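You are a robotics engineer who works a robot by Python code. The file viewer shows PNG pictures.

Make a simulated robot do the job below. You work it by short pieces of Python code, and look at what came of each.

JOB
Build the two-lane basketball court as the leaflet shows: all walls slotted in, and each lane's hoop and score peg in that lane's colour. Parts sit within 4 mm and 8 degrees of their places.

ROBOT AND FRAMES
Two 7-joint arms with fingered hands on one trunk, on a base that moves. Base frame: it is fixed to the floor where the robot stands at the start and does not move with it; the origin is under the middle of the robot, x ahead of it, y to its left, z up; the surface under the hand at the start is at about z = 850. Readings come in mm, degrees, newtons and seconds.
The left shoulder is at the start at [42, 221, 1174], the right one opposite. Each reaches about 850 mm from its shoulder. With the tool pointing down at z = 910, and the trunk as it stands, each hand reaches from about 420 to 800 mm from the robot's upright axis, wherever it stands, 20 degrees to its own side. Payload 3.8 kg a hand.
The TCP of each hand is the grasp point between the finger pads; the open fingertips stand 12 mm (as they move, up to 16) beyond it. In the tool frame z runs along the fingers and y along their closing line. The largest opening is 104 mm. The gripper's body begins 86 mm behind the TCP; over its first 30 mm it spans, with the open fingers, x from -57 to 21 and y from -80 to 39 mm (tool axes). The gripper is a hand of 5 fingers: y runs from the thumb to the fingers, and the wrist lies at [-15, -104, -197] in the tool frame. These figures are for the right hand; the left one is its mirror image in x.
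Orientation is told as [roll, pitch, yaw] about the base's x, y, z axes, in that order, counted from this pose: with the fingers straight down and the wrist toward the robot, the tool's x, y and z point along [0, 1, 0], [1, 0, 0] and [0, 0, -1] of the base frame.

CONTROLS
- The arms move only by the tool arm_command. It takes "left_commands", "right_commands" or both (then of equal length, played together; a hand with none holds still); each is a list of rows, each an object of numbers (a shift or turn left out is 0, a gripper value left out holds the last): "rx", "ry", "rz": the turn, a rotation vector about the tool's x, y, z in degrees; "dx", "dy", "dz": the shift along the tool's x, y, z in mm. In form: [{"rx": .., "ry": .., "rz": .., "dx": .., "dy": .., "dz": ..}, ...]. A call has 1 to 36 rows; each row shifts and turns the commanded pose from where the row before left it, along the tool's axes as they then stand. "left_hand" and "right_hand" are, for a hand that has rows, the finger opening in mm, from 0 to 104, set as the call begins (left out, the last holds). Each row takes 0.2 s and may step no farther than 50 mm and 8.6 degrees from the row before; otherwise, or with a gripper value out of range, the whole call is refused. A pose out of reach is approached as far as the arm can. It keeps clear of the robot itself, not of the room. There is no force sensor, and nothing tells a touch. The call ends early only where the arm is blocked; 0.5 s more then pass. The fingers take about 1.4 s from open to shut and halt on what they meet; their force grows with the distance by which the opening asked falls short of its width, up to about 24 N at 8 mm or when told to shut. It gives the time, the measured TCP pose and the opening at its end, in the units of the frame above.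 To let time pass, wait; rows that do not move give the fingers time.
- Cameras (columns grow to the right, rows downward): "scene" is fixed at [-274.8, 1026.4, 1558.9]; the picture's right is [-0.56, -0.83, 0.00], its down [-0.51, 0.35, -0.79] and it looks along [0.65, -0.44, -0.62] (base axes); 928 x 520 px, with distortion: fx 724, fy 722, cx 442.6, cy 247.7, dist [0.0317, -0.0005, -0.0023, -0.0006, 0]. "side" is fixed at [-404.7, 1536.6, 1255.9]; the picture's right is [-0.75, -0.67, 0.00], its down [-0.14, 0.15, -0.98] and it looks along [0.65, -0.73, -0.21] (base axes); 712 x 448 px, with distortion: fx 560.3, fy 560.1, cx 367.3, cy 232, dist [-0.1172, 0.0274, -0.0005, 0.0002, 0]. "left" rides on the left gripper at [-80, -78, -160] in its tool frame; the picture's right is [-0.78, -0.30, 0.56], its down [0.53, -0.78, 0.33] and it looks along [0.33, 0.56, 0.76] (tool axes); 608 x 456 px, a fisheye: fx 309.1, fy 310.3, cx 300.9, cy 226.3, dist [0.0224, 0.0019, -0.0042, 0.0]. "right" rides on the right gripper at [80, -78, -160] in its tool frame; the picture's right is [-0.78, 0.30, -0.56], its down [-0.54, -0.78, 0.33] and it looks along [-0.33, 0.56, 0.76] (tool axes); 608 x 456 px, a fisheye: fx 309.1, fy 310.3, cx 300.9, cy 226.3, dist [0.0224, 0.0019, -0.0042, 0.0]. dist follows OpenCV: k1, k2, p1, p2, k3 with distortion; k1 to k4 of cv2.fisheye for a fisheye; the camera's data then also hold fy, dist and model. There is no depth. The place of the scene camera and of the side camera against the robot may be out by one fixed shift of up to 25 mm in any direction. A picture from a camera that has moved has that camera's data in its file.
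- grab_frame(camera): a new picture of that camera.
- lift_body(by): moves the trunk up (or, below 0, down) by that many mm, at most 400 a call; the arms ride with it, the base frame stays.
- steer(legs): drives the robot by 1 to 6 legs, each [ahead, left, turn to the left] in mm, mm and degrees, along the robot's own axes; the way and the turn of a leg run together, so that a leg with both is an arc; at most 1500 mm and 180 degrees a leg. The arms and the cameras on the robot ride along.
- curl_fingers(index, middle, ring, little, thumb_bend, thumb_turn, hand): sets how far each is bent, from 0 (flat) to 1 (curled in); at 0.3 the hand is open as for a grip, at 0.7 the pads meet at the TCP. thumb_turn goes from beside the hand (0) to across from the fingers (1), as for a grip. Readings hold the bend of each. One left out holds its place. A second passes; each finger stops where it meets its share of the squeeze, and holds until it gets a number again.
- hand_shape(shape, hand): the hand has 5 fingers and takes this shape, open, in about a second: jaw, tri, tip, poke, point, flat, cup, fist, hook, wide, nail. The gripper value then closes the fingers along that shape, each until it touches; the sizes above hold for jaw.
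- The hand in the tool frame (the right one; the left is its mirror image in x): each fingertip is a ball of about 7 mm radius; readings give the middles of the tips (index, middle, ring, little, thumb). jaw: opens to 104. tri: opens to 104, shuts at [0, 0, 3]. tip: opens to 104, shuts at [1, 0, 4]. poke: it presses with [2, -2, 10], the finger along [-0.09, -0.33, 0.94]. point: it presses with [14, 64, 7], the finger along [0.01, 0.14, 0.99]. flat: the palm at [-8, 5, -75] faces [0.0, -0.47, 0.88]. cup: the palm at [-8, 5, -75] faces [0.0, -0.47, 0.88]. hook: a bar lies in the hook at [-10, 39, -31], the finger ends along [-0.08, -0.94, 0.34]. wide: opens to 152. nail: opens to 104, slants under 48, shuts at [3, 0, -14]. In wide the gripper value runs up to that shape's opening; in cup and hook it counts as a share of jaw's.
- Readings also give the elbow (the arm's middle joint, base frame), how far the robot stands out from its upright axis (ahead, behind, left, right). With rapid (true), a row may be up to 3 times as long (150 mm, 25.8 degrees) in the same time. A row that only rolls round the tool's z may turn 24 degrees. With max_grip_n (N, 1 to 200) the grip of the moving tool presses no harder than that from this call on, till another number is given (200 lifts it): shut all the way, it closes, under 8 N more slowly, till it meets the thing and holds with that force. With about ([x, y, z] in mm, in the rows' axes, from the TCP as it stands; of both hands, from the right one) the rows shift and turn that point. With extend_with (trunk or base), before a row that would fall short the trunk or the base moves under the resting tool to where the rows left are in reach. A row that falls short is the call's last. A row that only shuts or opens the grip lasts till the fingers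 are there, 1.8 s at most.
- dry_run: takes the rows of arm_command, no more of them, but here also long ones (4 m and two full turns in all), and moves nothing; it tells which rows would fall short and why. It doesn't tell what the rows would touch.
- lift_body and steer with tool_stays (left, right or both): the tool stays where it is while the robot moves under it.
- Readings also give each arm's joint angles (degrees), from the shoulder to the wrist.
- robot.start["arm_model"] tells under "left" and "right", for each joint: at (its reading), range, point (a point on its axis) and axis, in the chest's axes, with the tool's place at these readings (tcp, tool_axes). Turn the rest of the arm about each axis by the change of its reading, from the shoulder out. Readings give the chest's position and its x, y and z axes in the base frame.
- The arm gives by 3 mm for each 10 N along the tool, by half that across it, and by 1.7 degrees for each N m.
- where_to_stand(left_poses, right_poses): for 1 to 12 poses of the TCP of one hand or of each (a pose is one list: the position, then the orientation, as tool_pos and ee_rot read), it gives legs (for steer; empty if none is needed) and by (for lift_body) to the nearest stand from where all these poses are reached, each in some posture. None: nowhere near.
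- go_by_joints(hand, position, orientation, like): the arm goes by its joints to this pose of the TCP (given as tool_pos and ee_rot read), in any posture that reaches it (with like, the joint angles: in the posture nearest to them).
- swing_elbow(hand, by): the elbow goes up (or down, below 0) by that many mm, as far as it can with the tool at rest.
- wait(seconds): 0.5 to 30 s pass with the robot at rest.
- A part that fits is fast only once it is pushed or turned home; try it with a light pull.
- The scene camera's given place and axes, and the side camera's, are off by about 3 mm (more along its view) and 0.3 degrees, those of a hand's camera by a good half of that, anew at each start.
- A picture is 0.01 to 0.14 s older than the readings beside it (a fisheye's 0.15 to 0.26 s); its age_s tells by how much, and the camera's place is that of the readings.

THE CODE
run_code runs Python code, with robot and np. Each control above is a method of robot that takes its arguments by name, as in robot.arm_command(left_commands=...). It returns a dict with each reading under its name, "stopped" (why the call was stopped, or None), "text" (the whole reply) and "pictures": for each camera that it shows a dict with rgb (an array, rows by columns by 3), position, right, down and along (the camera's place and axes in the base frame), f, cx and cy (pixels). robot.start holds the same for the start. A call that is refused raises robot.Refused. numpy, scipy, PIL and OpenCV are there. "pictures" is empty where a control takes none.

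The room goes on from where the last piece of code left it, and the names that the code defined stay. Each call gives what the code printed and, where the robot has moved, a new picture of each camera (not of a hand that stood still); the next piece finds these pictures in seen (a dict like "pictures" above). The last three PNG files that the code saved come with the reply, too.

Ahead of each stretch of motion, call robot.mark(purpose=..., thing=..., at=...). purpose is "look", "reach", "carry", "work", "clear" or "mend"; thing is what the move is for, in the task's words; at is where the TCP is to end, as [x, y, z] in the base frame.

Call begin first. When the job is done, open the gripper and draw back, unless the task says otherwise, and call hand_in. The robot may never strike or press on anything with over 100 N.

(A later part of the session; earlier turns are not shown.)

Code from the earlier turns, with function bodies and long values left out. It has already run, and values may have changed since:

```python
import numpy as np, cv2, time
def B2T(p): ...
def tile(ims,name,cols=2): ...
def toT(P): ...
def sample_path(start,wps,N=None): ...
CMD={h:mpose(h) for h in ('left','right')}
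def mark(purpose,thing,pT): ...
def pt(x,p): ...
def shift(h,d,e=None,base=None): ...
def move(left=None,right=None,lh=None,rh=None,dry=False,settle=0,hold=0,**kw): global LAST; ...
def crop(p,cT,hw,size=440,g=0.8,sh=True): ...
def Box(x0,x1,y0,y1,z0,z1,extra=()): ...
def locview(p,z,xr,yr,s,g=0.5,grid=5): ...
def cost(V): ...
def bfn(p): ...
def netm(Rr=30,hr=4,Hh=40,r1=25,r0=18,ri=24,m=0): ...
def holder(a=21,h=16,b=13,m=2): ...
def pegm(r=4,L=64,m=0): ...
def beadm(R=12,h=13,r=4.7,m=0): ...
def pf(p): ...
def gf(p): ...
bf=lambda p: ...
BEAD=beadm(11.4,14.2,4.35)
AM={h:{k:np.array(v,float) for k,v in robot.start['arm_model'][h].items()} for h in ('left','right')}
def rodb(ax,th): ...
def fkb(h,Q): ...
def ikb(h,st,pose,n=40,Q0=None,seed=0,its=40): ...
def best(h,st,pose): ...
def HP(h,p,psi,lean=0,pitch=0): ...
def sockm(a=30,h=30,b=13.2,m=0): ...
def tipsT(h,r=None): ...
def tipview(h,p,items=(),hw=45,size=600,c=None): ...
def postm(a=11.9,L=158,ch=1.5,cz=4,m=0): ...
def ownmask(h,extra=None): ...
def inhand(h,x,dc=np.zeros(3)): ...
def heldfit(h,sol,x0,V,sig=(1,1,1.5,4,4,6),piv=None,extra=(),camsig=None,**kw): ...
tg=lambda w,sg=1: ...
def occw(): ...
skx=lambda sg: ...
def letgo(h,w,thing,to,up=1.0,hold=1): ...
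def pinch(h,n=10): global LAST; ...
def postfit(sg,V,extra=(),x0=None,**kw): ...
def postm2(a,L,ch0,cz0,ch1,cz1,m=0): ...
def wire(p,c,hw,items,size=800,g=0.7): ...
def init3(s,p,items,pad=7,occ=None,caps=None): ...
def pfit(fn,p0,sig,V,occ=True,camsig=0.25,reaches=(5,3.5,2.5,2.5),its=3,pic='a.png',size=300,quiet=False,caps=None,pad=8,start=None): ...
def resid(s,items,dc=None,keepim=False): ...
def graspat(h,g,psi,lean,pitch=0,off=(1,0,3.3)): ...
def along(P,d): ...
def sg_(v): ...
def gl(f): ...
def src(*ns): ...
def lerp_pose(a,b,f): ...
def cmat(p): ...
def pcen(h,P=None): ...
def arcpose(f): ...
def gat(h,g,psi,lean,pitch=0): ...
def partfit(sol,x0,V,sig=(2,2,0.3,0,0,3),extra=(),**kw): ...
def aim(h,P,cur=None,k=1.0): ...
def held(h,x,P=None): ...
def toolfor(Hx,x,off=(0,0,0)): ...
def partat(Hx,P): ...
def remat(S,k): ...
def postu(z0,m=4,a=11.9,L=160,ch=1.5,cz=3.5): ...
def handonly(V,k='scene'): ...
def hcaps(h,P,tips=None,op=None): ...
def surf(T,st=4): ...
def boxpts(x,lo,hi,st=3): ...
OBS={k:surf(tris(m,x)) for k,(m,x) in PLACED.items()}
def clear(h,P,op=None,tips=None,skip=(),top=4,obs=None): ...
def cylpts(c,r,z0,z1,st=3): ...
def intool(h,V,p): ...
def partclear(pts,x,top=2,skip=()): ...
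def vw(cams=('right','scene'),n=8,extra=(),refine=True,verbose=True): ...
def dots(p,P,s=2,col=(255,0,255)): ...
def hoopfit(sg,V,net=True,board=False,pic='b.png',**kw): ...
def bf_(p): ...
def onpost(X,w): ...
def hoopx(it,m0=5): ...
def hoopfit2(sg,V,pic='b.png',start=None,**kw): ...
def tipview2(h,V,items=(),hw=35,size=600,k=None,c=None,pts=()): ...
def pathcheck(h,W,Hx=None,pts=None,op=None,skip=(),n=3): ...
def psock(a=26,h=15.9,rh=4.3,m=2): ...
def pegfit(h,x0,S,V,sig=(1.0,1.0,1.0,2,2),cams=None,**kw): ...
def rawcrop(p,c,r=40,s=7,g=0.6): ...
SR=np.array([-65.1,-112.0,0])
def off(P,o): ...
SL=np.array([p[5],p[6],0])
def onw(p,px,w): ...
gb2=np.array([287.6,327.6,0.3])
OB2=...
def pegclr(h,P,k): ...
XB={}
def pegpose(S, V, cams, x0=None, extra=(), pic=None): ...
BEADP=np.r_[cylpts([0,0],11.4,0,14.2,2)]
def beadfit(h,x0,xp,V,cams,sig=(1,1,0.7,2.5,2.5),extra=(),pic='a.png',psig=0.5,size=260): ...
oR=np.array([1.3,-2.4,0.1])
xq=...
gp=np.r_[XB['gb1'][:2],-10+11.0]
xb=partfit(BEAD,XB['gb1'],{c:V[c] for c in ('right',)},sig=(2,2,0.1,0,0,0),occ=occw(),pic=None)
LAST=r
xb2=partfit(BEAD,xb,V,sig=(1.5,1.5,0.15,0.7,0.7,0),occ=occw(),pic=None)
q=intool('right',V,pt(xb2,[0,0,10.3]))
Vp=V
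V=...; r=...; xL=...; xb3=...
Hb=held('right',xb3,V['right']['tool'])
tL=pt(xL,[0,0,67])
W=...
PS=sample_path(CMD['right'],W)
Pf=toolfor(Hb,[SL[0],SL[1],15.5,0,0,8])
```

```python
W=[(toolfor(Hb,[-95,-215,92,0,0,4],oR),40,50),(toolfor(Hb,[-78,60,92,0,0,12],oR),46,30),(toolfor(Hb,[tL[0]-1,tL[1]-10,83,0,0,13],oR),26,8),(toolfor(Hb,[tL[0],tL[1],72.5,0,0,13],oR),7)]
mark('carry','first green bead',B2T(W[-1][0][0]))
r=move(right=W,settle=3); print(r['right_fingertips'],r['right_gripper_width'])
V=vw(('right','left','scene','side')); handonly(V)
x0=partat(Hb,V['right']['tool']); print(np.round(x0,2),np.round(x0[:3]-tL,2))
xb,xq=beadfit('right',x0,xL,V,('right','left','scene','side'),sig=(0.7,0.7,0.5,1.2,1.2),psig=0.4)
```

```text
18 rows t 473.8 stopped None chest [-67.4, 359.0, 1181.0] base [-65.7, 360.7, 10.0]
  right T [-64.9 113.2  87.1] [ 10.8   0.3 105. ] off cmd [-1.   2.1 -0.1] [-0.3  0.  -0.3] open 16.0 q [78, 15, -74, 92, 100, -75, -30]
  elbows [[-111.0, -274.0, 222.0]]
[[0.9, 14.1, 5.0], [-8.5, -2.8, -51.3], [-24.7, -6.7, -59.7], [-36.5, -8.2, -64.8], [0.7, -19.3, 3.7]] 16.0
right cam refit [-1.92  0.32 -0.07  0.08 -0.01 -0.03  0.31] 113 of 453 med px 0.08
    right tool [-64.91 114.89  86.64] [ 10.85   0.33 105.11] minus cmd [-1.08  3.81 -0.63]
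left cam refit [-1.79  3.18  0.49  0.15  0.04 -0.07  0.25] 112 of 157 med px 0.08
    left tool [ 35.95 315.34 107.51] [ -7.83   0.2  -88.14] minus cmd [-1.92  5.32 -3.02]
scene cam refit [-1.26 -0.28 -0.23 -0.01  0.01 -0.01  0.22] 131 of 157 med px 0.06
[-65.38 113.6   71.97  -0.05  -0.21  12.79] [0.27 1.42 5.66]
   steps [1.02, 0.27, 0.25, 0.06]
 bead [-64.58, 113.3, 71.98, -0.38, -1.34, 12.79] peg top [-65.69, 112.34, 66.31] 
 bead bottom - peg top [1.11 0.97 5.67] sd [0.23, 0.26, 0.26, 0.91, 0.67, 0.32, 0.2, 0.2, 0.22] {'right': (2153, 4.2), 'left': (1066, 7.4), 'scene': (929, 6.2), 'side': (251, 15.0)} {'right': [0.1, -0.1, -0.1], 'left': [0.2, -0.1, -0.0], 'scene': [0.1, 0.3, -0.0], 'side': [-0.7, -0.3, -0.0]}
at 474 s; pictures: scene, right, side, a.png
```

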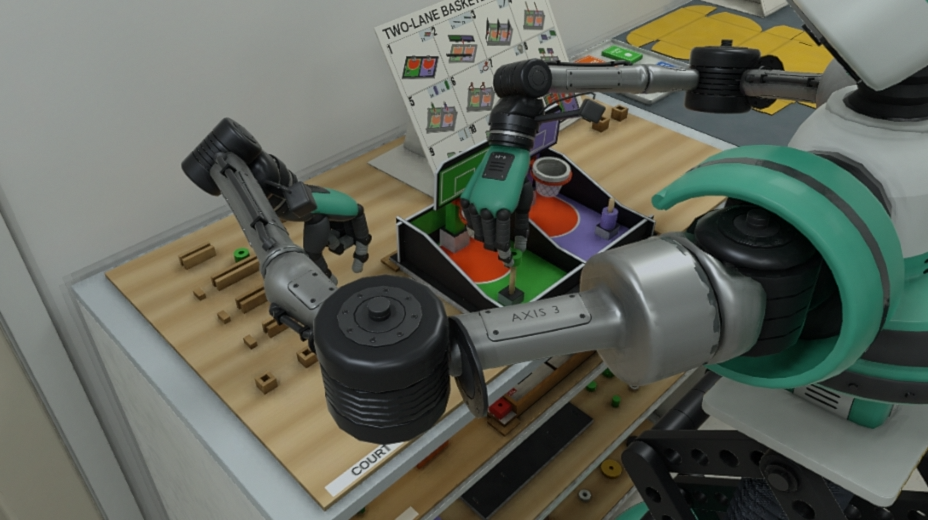

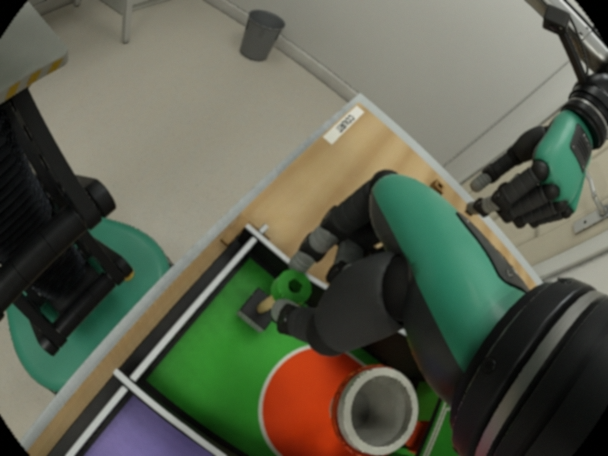

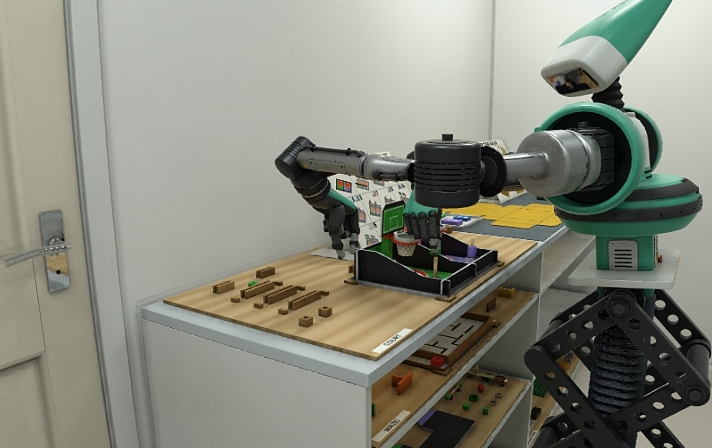

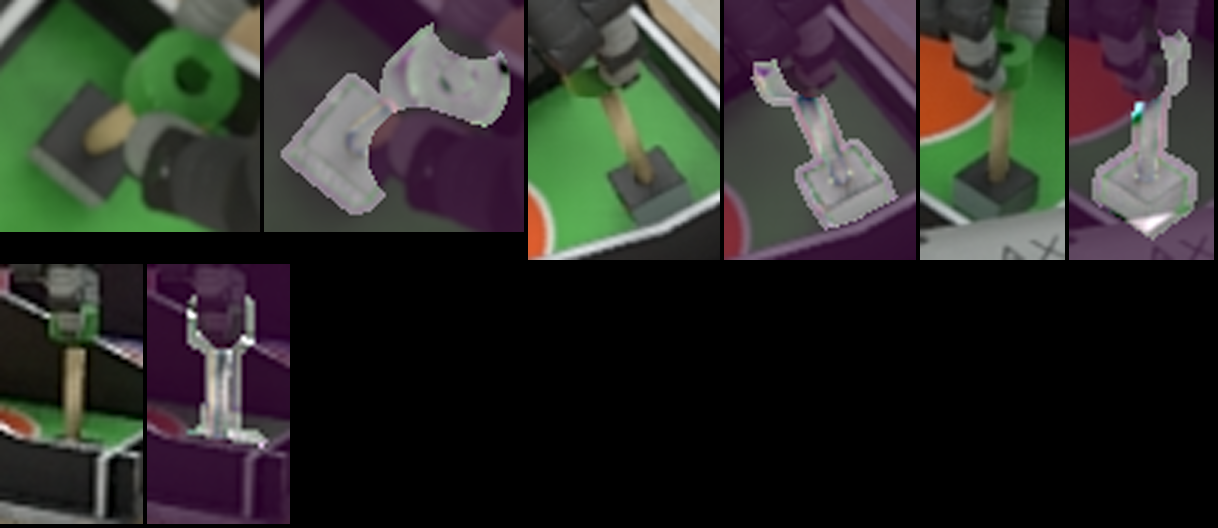

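```python
xbm=xb.copy(); xbm[:3]-=pfit.DC['right']; xbm[3:5]*=0.7; Hb=held('right',xbm,V['right']['tool']); xL=xq; tL=pt(xL,[0,0,67]); Vp=V
r=move(right=[(shift('right',[-1.2,-0.9,-4.0]),2.2)],settle=2); print(r['right_fingertips'],r['right_gripper_width'])
V=vw(('right','left','scene','side')); handonly(V)
x0=partat(Hb,V['right']['tool']); print(np.round(x0,2),np.round(x0[:3]-tL,2))
xb,xq=beadfit('right',x0,xL,V,('right','left','scene','side'),sig=(0.7,0.7,0.5,1.0,1.0),psig=0.25)
a=rawcrop(Vp['right'],(285,290),r=35,s=6); b=rawcrop(V['right'],(285,290),r=35,s=6)
tile([a,b,np.clip(128+3*(b.astype(float)-a),0,255)],'b.png',3)
```

```text
4 rows t 474.7 stopped None chest [-67.4, 359.0, 1181.0] base [-65.7, 360.7, 10.0]
  right T [-65.5 112.1  84.1] [ 10.8   0.3 105. ] off cmd [-0.4  2.   0.9] [-0.3  0.  -0.3] open 14.1 q [78, 16, -74, 92, 100, -75, -30]
  elbows [[-117.0, -274.0, 223.0]]
[[0.9, 14.1, 5.0], [-9.4, -3.4, -47.6], [-25.3, -6.5, -56.9], [-37.6, -8.0, -62.9], [0.4, -19.1, 4.0]] 14.1
right cam refit [-1.62  1.   -0.28  0.05  0.03 -0.07  0.31] 111 of 455 med px 0.07
    right tool [-65.6  113.75  82.59] [ 10.78   0.33 105.1 ] minus cmd [-0.57  3.58 -0.68]
left cam refit [-1.81  3.02  0.5   0.17  0.05 -0.07  0.25] 106 of 152 med px 0.09
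    left tool [ 35.92 315.25 107.49] [ -7.83   0.22 -88.13] minus cmd [-1.95  5.22 -3.03]
scene cam refit [-1.26 -0.21 -0.16 -0.01  0.01 -0.01  0.22] 131 of 155 med px 0.06
[-65.39 112.31  68.02  -0.27  -1.    12.78] [ 0.3  -0.03  1.71]
   steps [0.49, 0.39, 0.13, 0.03]
 bead [-65.25, 112.17, 67.48, -0.4, -1.94, 12.78] peg top [-65.65, 112.44, 66.31] 
 bead bottom - peg top [ 0.4  -0.27  1.17] sd [0.23, 0.27, 0.25, 0.87, 0.74, 0.23, 0.19, 0.2, 0.22] {'right': (2033, 4.3), 'left': (1033, 7.5), 'scene': (902, 5.9), 'side': (241, 15.2)} {'right': [0.1, -0.0, 0.0], 'left': [0.2, -0.1, 0.2], 'scene': [0.2, 0.2, -0.1], 'side': [-0.6, -0.2, -0.0]}
at 475 s; pictures: scene, right, side, a.png, b.png
```

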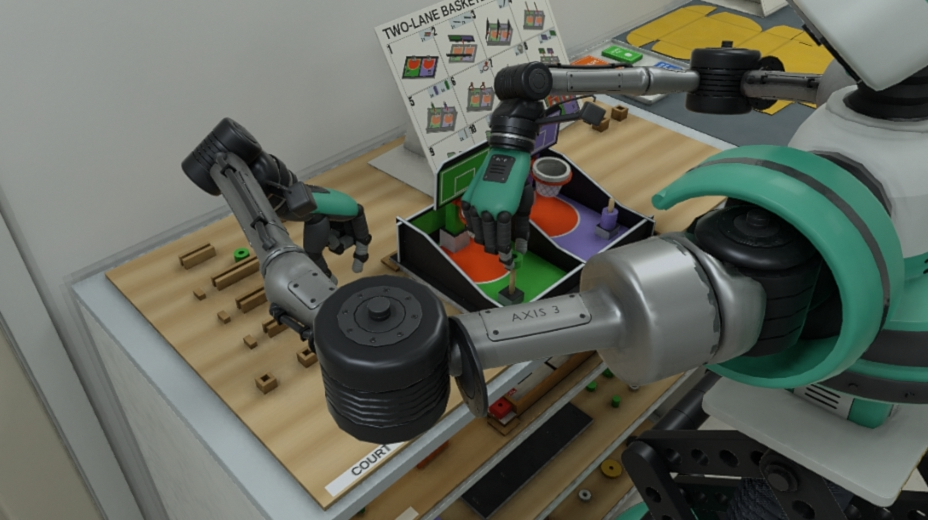

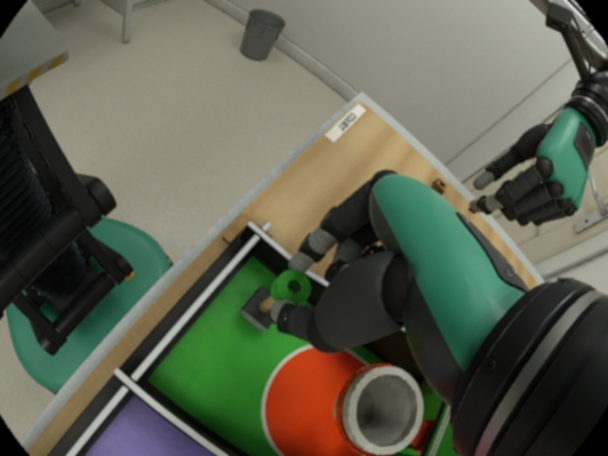

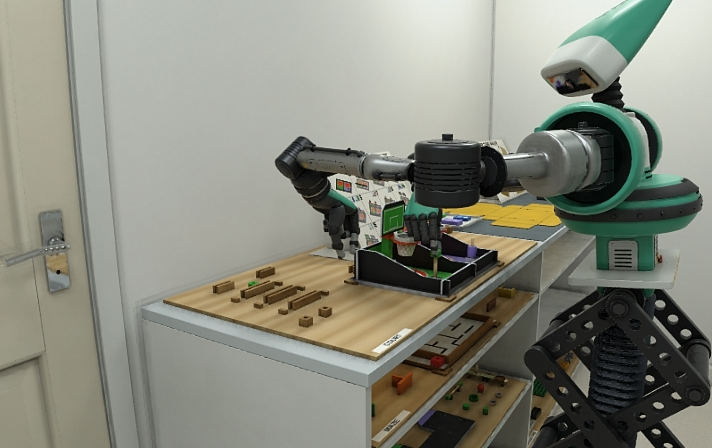

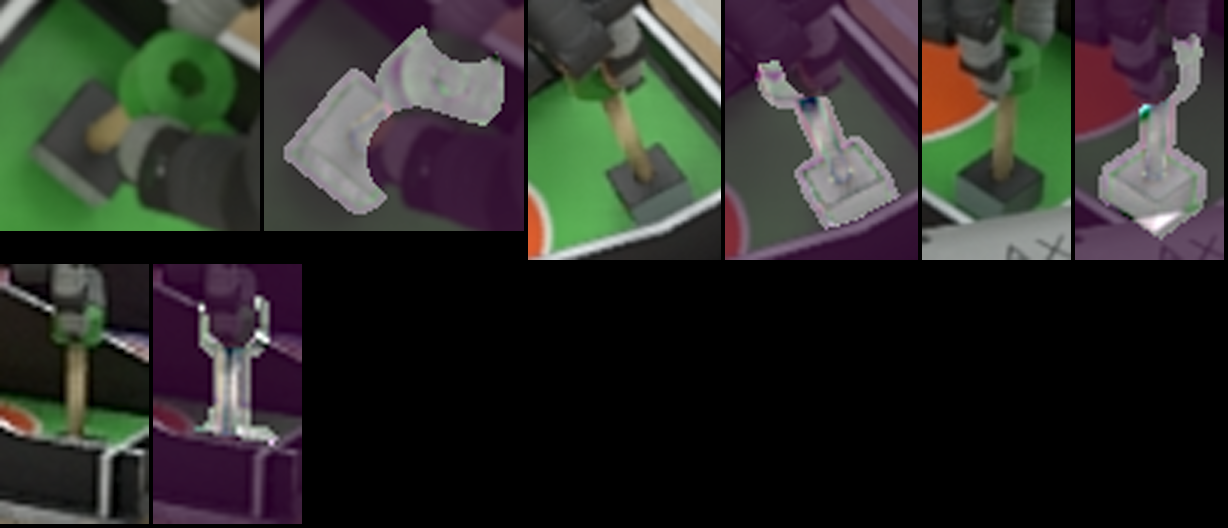

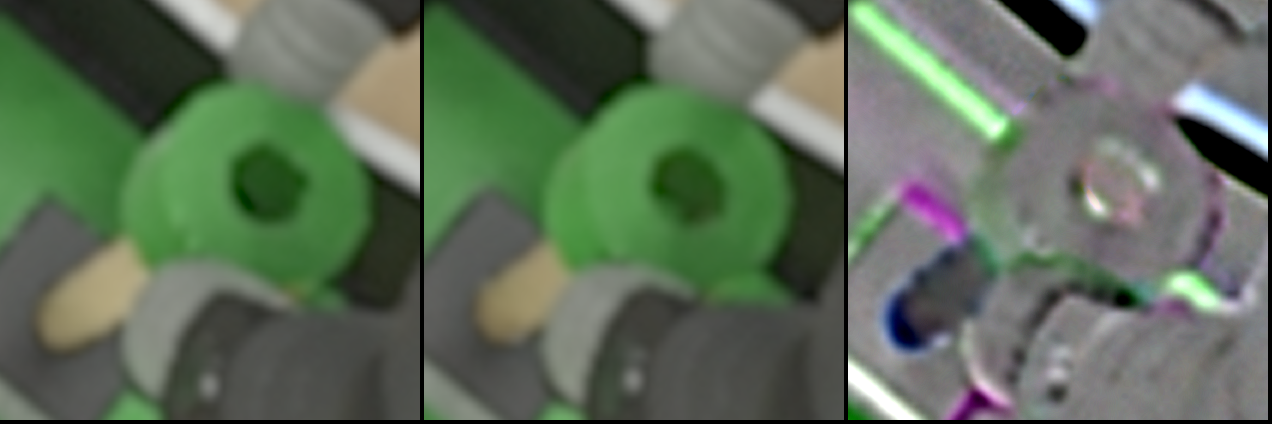

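```python
xbm=xb.copy(); xbm[:3]-=pfit.DC['right']; xbm[3:5]*=0.7; Hb=held('right',xbm,V['right']['tool']); Vp=V
mark('work','first green bead',B2T(shift('right',[0,0,-52])[0]))
r=move(right=[(shift('right',[-0.4,0.25,-0.7]),1.2),(shift('right',[-0.4,0.25,-7.2]),2.2)],settle=2); print(r['right_fingertips'],r['right_gripper_width'])
V=vw(('right',))
x0=partat(Hb,V['right']['tool']); print(np.round(x0,2),np.round(x0[:3]-tL,2))
a=rawcrop(Vp['right'],(285,290),r=35,s=6); b=rawcrop(V['right'],(285,290),r=35,s=6)
tile([a,b,np.clip(128+3*(b.astype(float)-a),0,255)],'a.png',3)
```

```text
7 rows t 476.2 stopped None chest [-67.5, 358.9, 1181.0] base [-65.7, 360.7, 10.0]
  right T [-65.9 110.8  75.6] [ 10.8   0.3 105. ] off cmd [-0.5  0.4 -0.4] [-0.3  0.  -0.3] open 14.1 q [77, 16, -74, 92, 99, -74, -31]
  elbows [[-118.0, -275.0, 218.0]]
[[0.9, 14.1, 5.0], [-9.4, -3.4, -47.6], [-25.3, -6.5, -56.9], [-36.8, -7.7, -61.8], [0.4, -19.1, 4.0]] 14.1
right cam refit [-2.37  1.22  0.23  0.1  -0.03 -0.07  0.31] 101 of 447 med px 0.08
    right tool [-66.49 113.92  75.79] [ 10.81   0.39 105.13] minus cmd [-1.06  3.5  -0.28]
[-66.23 112.37  60.64  -0.35  -1.34  12.82] [-0.54  0.03 -5.67]
at 476 s; pictures: scene, right, side, a.png
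```

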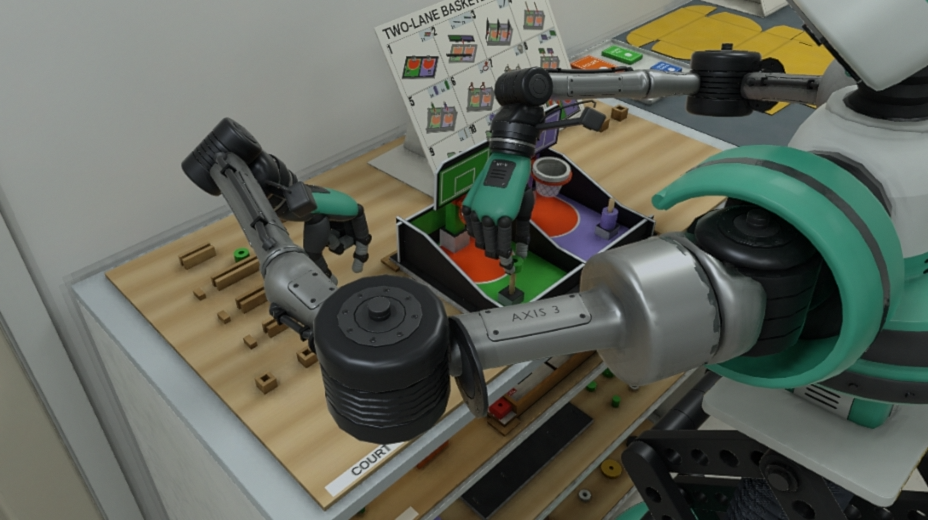

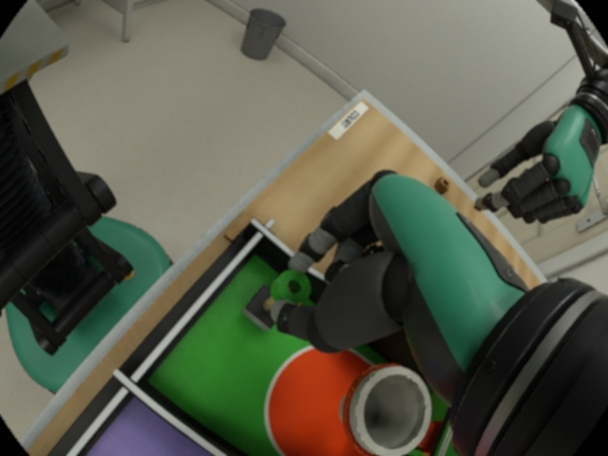

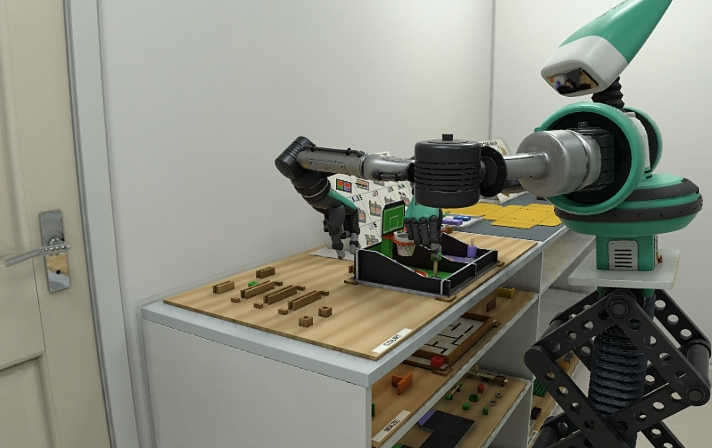

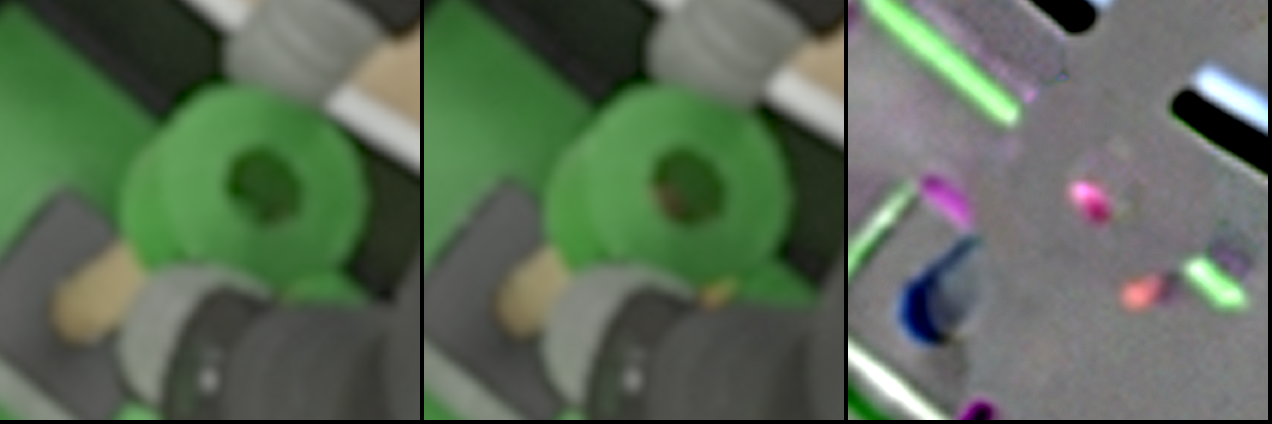

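```python
Pf=shift('right',[0.9,-0.2,-45],base=V['right']['tool']); print(clear('right',Pf,op=30,obs=OB2),pegclr('right',Pf,'pegL'))
Vp=V
r=move(right=[(shift('right',[0.8,-0.1,-39]),7,2),(shift('right',[0.9,-0.1,-44.9]),3)],settle=2); print(r['right_fingertips'],r['right_gripper_width'])
V=vw(('right','left','scene')); handonly(V); x0=partat(Hb,V['right']['tool']); print(np.round(x0,2))
a=rawcrop(Vp['right'],(295,285),r=45,s=5); b=rawcrop(V['right'],(295,285),r=45,s=5)
tile([a,b,crop(V['left'],[-65,125,40],60,size=450),crop(V['scene'],[-55,115,50],70,size=450)],'b.png',2)
```

```text
[(6.2, 'sw1', 'idx2'), (21.2, 'ringL', 'lit3'), (22.8, 'fw', 'idx2'), (22.9, 'brdL', 'wrist')] 2.0066617941309257
11 rows t 478.5 stopped None chest [-67.6, 358.9, 1181.1] base [-65.7, 360.6, 10.0]
  right T [-65.6 113.8  30.4] [ 10.8   0.3 105. ] off cmd [-1.   3.5 -0.7] [-0.3  0.  -0.3] open 14.1 q [74, 16, -77, 90, 97, -71, -34]
  elbows [[-122.0, -270.0, 203.0]]
[[0.9, 14.1, 5.0], [-9.4, -3.4, -47.6], [-25.3, -6.5, -56.9], [-36.8, -7.7, -61.8], [0.4, -19.1, 4.0]] 14.1
right cam refit [-2.37  0.14 -0.19  0.07 -0.07 -0.01  0.25] 82 of 413 med px 0.11
    right tool [-65.89 114.    31.85] [ 10.8    0.41 105.17] minus cmd [-1.36  3.68  0.68]
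left cam refit [-1.42  1.38 -0.23 -0.05  0.02 -0.05 -0.97] 36 of 90 med px 0.1
    left tool [ 35.87 312.86 107.03] [ -7.85   0.   -88.12] minus cmd [-2.    2.83 -3.5 ]
scene cam refit [-1.17 -0.17 -0.1  -0.01  0.01 -0.02  0.23] 111 of 138 med px 0.07
[-65.63 112.44  16.7   -0.37  -1.34  12.86]
at 479 s; pictures: scene, right, side, b.png
```

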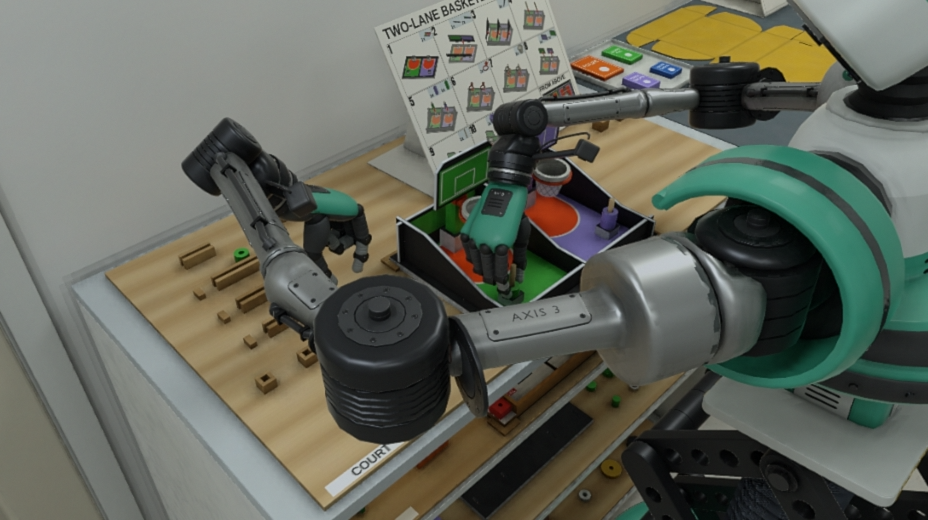

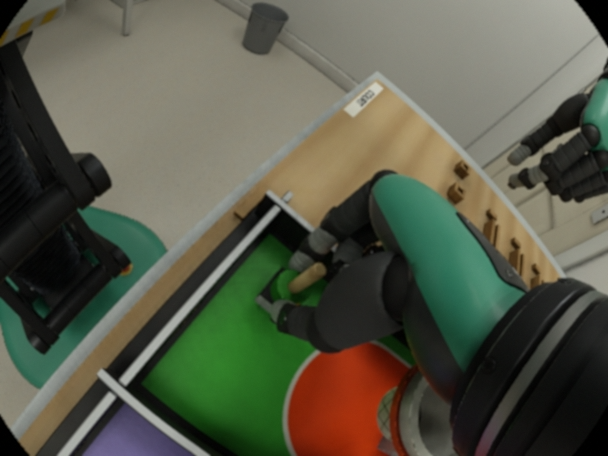

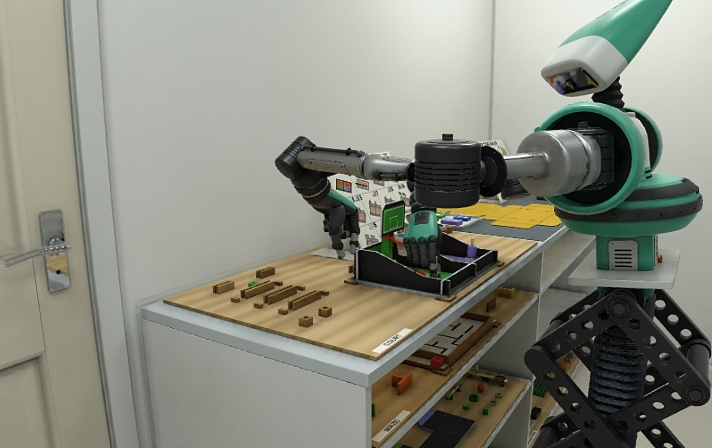

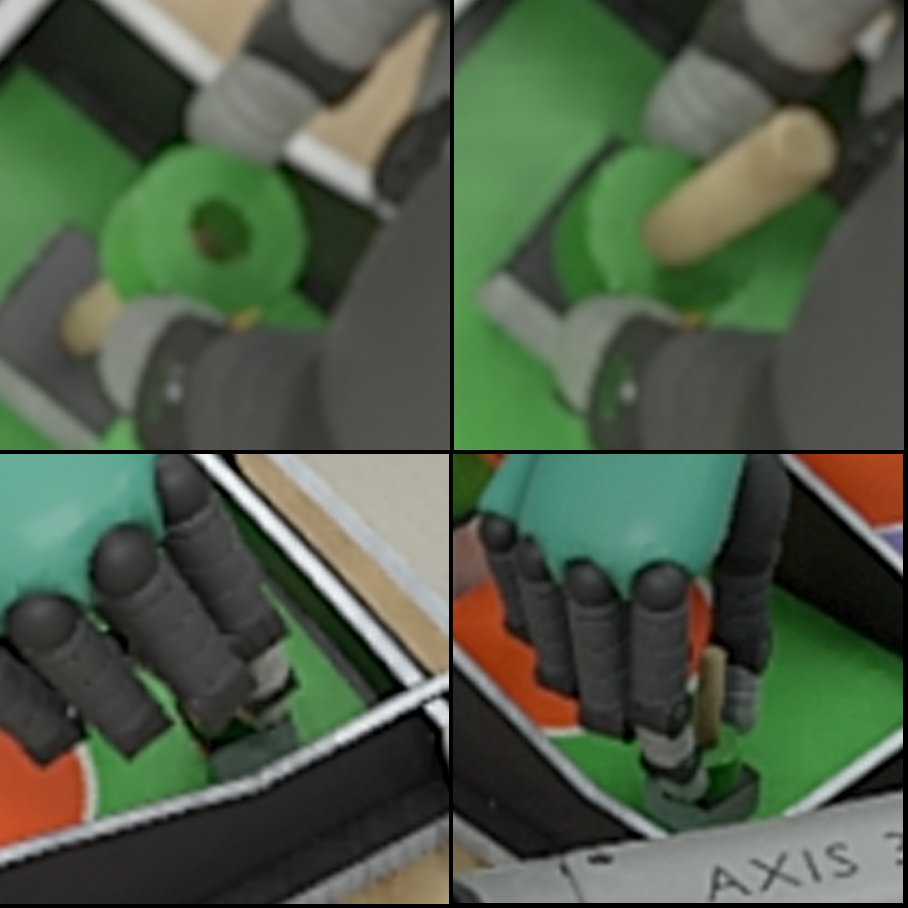

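```python
r=letgo('right',31,'first green bead',B2T(shift('right',[0,0,60])[0]),up=0.3)
V=vw(('right','scene')); handonly(V)
xb,xq=beadfit('right',np.r_[SL[:2],15.5,0,0,0],xL,V,('right','scene'),sig=(0.7,0.7,1.5,1.5,1.5),psig=0.8)
xL=xq; xB3=xb.copy(); OBS['b3']=cylpts(SL[:2],11.4,15.5,29.7,2)
print(LAST['left_joint angles'],LAST['right_joint angles'],AM['left']['range'])
for psi,lean in ((85,12),(85,13),(85,14),(82,13),(88,14),(88,15)):
    P=gat('left',gb2+[0.5,0,0],psi,lean); b=best('left',(-427,1),P); print(psi,lean,None if b is None else (round(b[0]),np.round(b[1]).tolist()),clear('left',P,op=38,skip=('gb2',),top=2))
    for ps in (-58,-120):
        Q=gat('left',[SL[0],SL[1],40],ps,lean); print('     ',ps,round(best('left',(-427,1),Q)[0]),clear('left',Q,op=32,obs=OB2,top=1))
```

```text
2 rows t 480.2 stopped None chest [-67.5, 359.0, 1181.1] base [-65.7, 360.7, 10.0]
  right T [-65.7 111.3  32.2] [ 10.8   0.3 105. ] off cmd [-1.2  1.   0.8] [-0.3  0.  -0.3] open 31.8 q [74, 16, -77, 90, 97, -71, -34]
  elbows [[-124.0, -272.0, 199.0]]
  tips [[-1.4, 22.7, 3.4], [-9.7, -2.5, -46.4], [-24.6, -7.5, -54.1], [-36.8, -7.7, -61.8], [-0.5, -23.2, 3.2]]
right cam refit [-1.62 -1.34  0.26 -0.05 -0.1   0.04  0.27] 75 of 398 med px 0.11
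    right tool [-65.99 113.39  31.74] [ 10.75   0.49 105.15] minus cmd [-1.46  3.07  0.27]
scene cam refit [-1.11 -0.27 -0.16 -0.01  0.01 -0.01  0.23] 113 of 145 med px 0.08
   steps [0.97, 0.28, 0.22, 0.1]
 bead [-65.23, 112.42, 15.81, -0.1, -1.63, 0.0] peg top [-65.79, 112.17, 66.31] 
 bead bottom - peg top [  0.56   0.25 -50.5 ] sd [0.25, 0.31, 0.4, 1.15, 0.86, 0.15, 0.13, 0.22, 0.23] {'right': (2310, 5.0), 'scene': (573, 6.4)} {'right': [0.2, -0.0, -0.3], 'scene': [-0.1, 0.0, 0.0]}
[91.4, 67.0, -84.2, 82.4, 125.3, -86.4, -70.9] [73.5, 15.9, -77.2, 90.5, 97.1, -71.1, -34.0] [[ -66.  170.]
 [ -23.  147.]
 [-147.  147.]
 [   2.  144.]
 [-164.  164.]
 [-115.  115.]
 [-172.  172.]]
85 12 (22, [75.0, 6.0, -26.0, 24.0, -12.0, -80.0, 97.0]) [(7.2, 'rack3', 'th2'), (18.1, 'stop3', 'th2')]
      -58 15 [(12.9, 'ringL', 'ring1')]
      -120 38 [(10.6, 'ringL', 'lit3')]
85 13 (26, [77.0, 12.0, -51.0, 28.0, 12.0, -81.0, 103.0]) [(7.0, 'rack3', 'th2'), (18.0, 'stop3', 'th2')]
      -58 16 [(12.7, 'ringL', 'ring1')]
      -120 37 [(9.5, 'ringL', 'lit3')]
85 14 (29, [75.0, 14.0, -51.0, 31.0, 12.0, -81.0, 104.0]) [(6.9, 'rack3', 'th2'), (17.9, 'stop3', 'th2')]
      -58 16 [(12.5, 'ringL', 'ring1')]
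      -120 37 [(8.3, 'ringL', 'lit3')]
82 13 (31, [75.0, 15.0, -50.0, 33.0, 13.0, -81.0, 101.0]) [(5.6, 'rack3', 'th2'), (17.3, 'stop3', 'th2')]
      -58 16 [(12.7, 'ringL', 'ring1')]
      -120 37 [(9.5, 'ringL', 'lit3')]
88 14 (23, [74.0, 6.0, -25.0, 25.0, -13.0, -81.0, 101.0]) [(8.4, 'rack3', 'th2'), (18.7, 'stop3', 'th2')]
      -58 16 [(12.5, 'ringL', 'ring1')]
      -120 37 [(8.3, 'ringL', 'lit3')]
88 15 (27, [76.0, 12.0, -51.0, 29.0, 12.0, -82.0, 107.0]) [(8.2, 'rack3', 'th2'), (18.6, 'stop3', 'th2')]
      -58 17 [(12.3, 'ringL', 'ring1')]
      -120 37 [(6.1, 'brdL', 'wrist')]
at 480 s; pictures: scene, right, side, a.png
```

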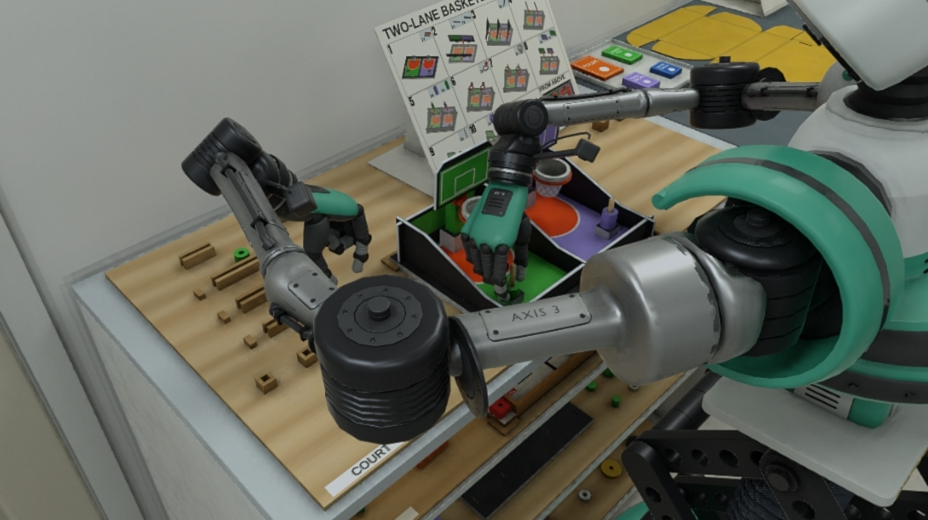

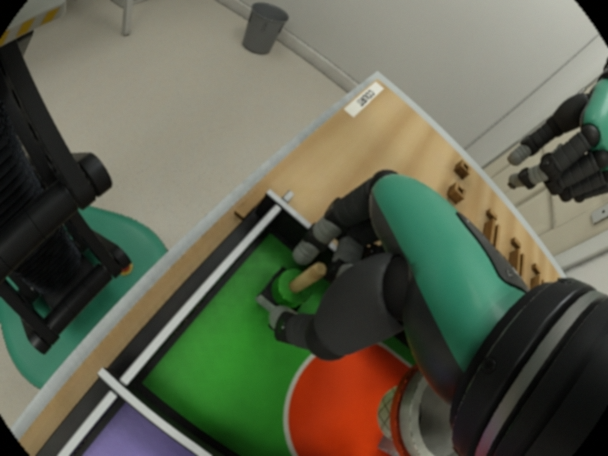

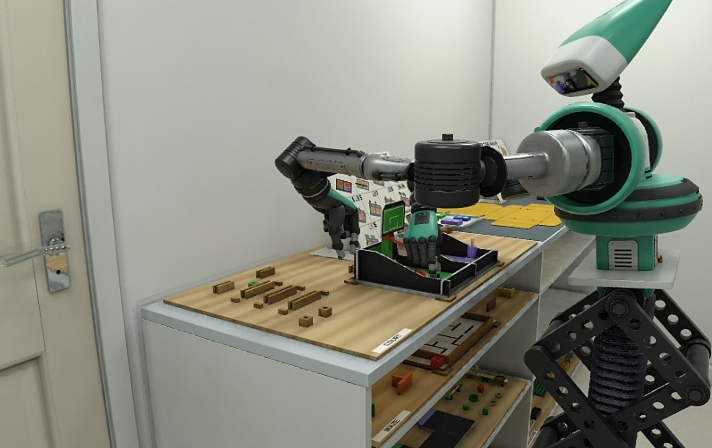

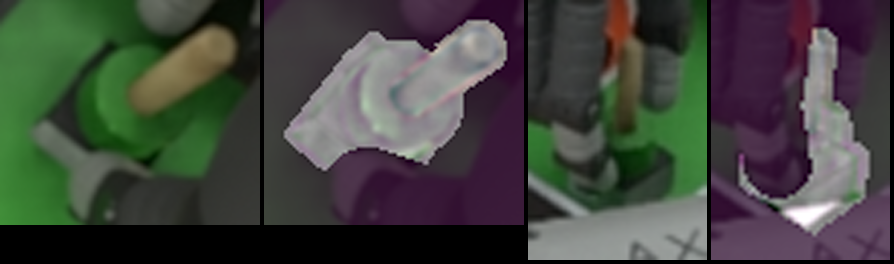

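```python
gb2=np.array([287.6,327.6,0.3]); oL0=np.array([1.0,-0.5,1.5])
WR=[(shift('right',[0,0,68]),15,8),(off(gat('right',[-80,20,112],100,10),oR),34,40),(off(gat('right',[-88,-215,120],86,6),oR),36)]
pathcheck('right',WR,op=32,skip=('pegL','b3','sock'))
PS=sample_path(CMD['right'],WR); print([(np.round(B2T(P[0])-oR).tolist(),clear('right',off(P,-oR),op=32,top=1,obs={'pegL':OBS['pegL']})[0][0]) for P in PS[:8]])
WL=[(off(gat('left',[165,335,95],0,11),oL0),30,40),(off(gat('left',gb2+[-6,0,60],80,14.5),oL0),30,15),(off(gat('left',gb2+[0,0,32],86,14.5),oL0),12)]
pathcheck('left',WL,op=38,skip=())
print(len(sample_path(CMD['left'],WL)))
P=WL[-1][0]
for dz in (0,-32):
    b=best('left',(-427,1),off(P,[0,0,dz])); print(np.round(b[1]),np.round(b[2]).tolist())
from scipy.spatial import cKDTree
print('leaf',OBS['leaf'].min(0),OBS['leaf'].max(0))
```

```text
15 rows; hand (7.2, 'sw1', 'idx2', 0, [-66.0, 113.0, 34.0]) part (1000000000.0,) 
 every row is in reach
right fingertips at the last pose, as now bent (base frame): [[304.0, 229.0, 989.0], [321.0, 205.0, 1039.0], [338.0, 202.0, 1045.0], [351.0, 203.0, 1051.0], [309.0, 182.0, 990.0]]
[([-66.0, 113.0, 39.0], 1.7), ([-66.0, 113.0, 54.0], 9.0), ([-66.0, 113.0, 69.0], 9.0), ([-66.0, 113.0, 83.0], 13.3), ([-66.0, 109.0, 99.0], 23.3), ([-71.0, 77.0, 106.0], 27.2), ([-75.0, 44.0, 111.0], 49.2), ([-79.0, 11.0, 115.0], 78.1)]
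28 rows; hand (19.8, 'gb2', 'th2', 27, [285.0, 332.0, 35.0]) part (1000000000.0,) 
 every row is in reach
left fingertips at the last pose, as now bent (base frame): [[582.0, 826.0, 900.0], [564.0, 801.0, 949.0], [546.0, 796.0, 952.0], [534.0, 792.0, 955.0], [586.0, 787.0, 901.0]]
28
[ 90.  19. -93.  36.  51. -80. 114.] [[-386.0, 154.0, 305.0], [-386.0, 223.0, 305.0], [-304.0, 252.0, 296.0], [-103.0, 292.0, 271.0], [5.0, 291.0, 256.0], [216.0, 227.0, 224.0], [230.0, 260.0, 182.0]]
[ 75.  13. -51.  31.  12. -82. 105.] [[-386.0, 154.0, 305.0], [-386.0, 223.0, 305.0], [-307.0, 243.0, 275.0], [-109.0, 268.0, 220.0], [-2.0, 270.0, 198.0], [216.0, 227.0, 192.0], [230.0, 260.0, 150.0]]
leaf [ 178. -414.  -10.] [355.  15. 255.]
at 480 s; pictures: scene, side
```

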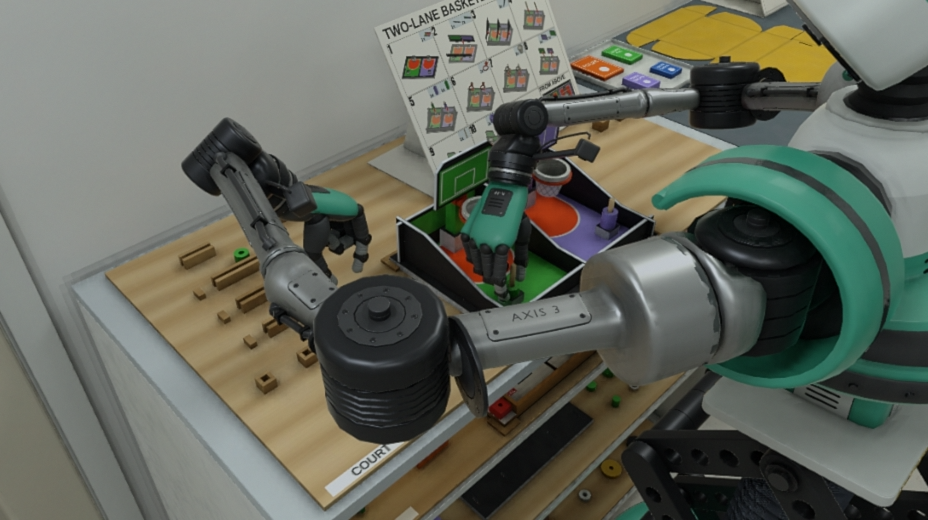

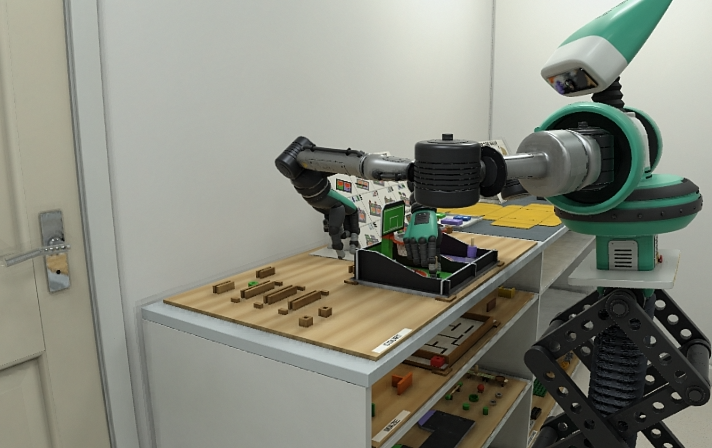

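```python
mark('reach','second green bead',gb2)
r=move(left=WL,right=WR,lh=38,settle=3)
V=vw(('left','right','scene','side')); handonly(V)
RK=[(remat([(Box(249.3,266.5,300,390,-10,6),None,0,1)],2),np.zeros(6))]
xb=partfit(BEAD,np.r_[gb2[:2],-10,0,0,0],{c:V[c] for c in ('left','scene','side')},sig=(2,2,0.1,0,0,0),occ=occw(),extra=RK,pic='b.png')
print(intool('left',V,xb[:3]+[0,0,10.3]-pfit.DC['left']),pcen('left',V['left']['tool']),r['left_fingertips'])
tile([tipview2('left',V,[(BEAD,xb)]+RK,hw=70,size=500),tipview2('left',V,[(BEAD,xb)]+RK,k='scene',hw=70,size=500)],'a.png',2)
```

```text
31 rows t 486.5 stopped None chest [-66.6, 359.4, 1178.3] base [-65.7, 360.7, 10.0]
  left T [288.7 328.4  35.1] [-14.8   0.2  85.7] off cmd [ 1.2  1.2 -1.9] [-0.3  0.2 -0.3] open 39.2 q [91, 19, -97, 34, 54, -78, 114]
  right T [ -87.4 -215.4  123.5] [ 6.   0.  86.1] off cmd [-1.3  2.1  0.1] [-0.   0.   0.1] open 31.3 q [65, 83, -55, 124, 120, -74, -47]
  elbows [[-101.0, 284.0, 274.0], [-329.0, -510.0, 286.0]]
left    left tool [287.02 329.22  35.94] [-14.54   0.26  85.88] minus cmd [-0.44  2.04 -1.07]
right cam refit [ 0.28  0.12  0.42  0.02 -0.08  0.2   0.6 ] 94 of 135 med px 0.08
    right tool [ -86.76 -215.38  123.84] [ 6.05  0.01 86.21] minus cmd [-0.71  2.06  0.39]
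scene cam refit [-1.28 -0.19 -0.32 -0.02  0.01  0.    0.24] 118 of 234 med px 0.07
   steps [2.24, 0.39, 0.51, 0.38, 0.16]
 part [284.03, 327.87, -9.97, 0.0, 0.0, 0.0] sd [0.12, 0.28, 0.1, 0.0, 0.0, 0.0] {'left': (1446, 5.6), 'scene': (1577, 7.8), 'side': (617, 15.7)} {'left': [-1.4, 0.5, 0.2], 'scene': [0.7, -0.4, 1.1], 'side': [-0.6, -0.5, -0.2]}
[10.46 -1.8  34.33] [288.56 328.49  32.84] [[-0.8, 26.3, 4.3], [8.2, -3.3, -46.1], [25.1, -7.9, -56.5], [35.2, -9.4, -62.5], [-0.7, -27.5, 2.5]]
at 487 s; pictures: scene, right, left, side, b.png, a.png
```

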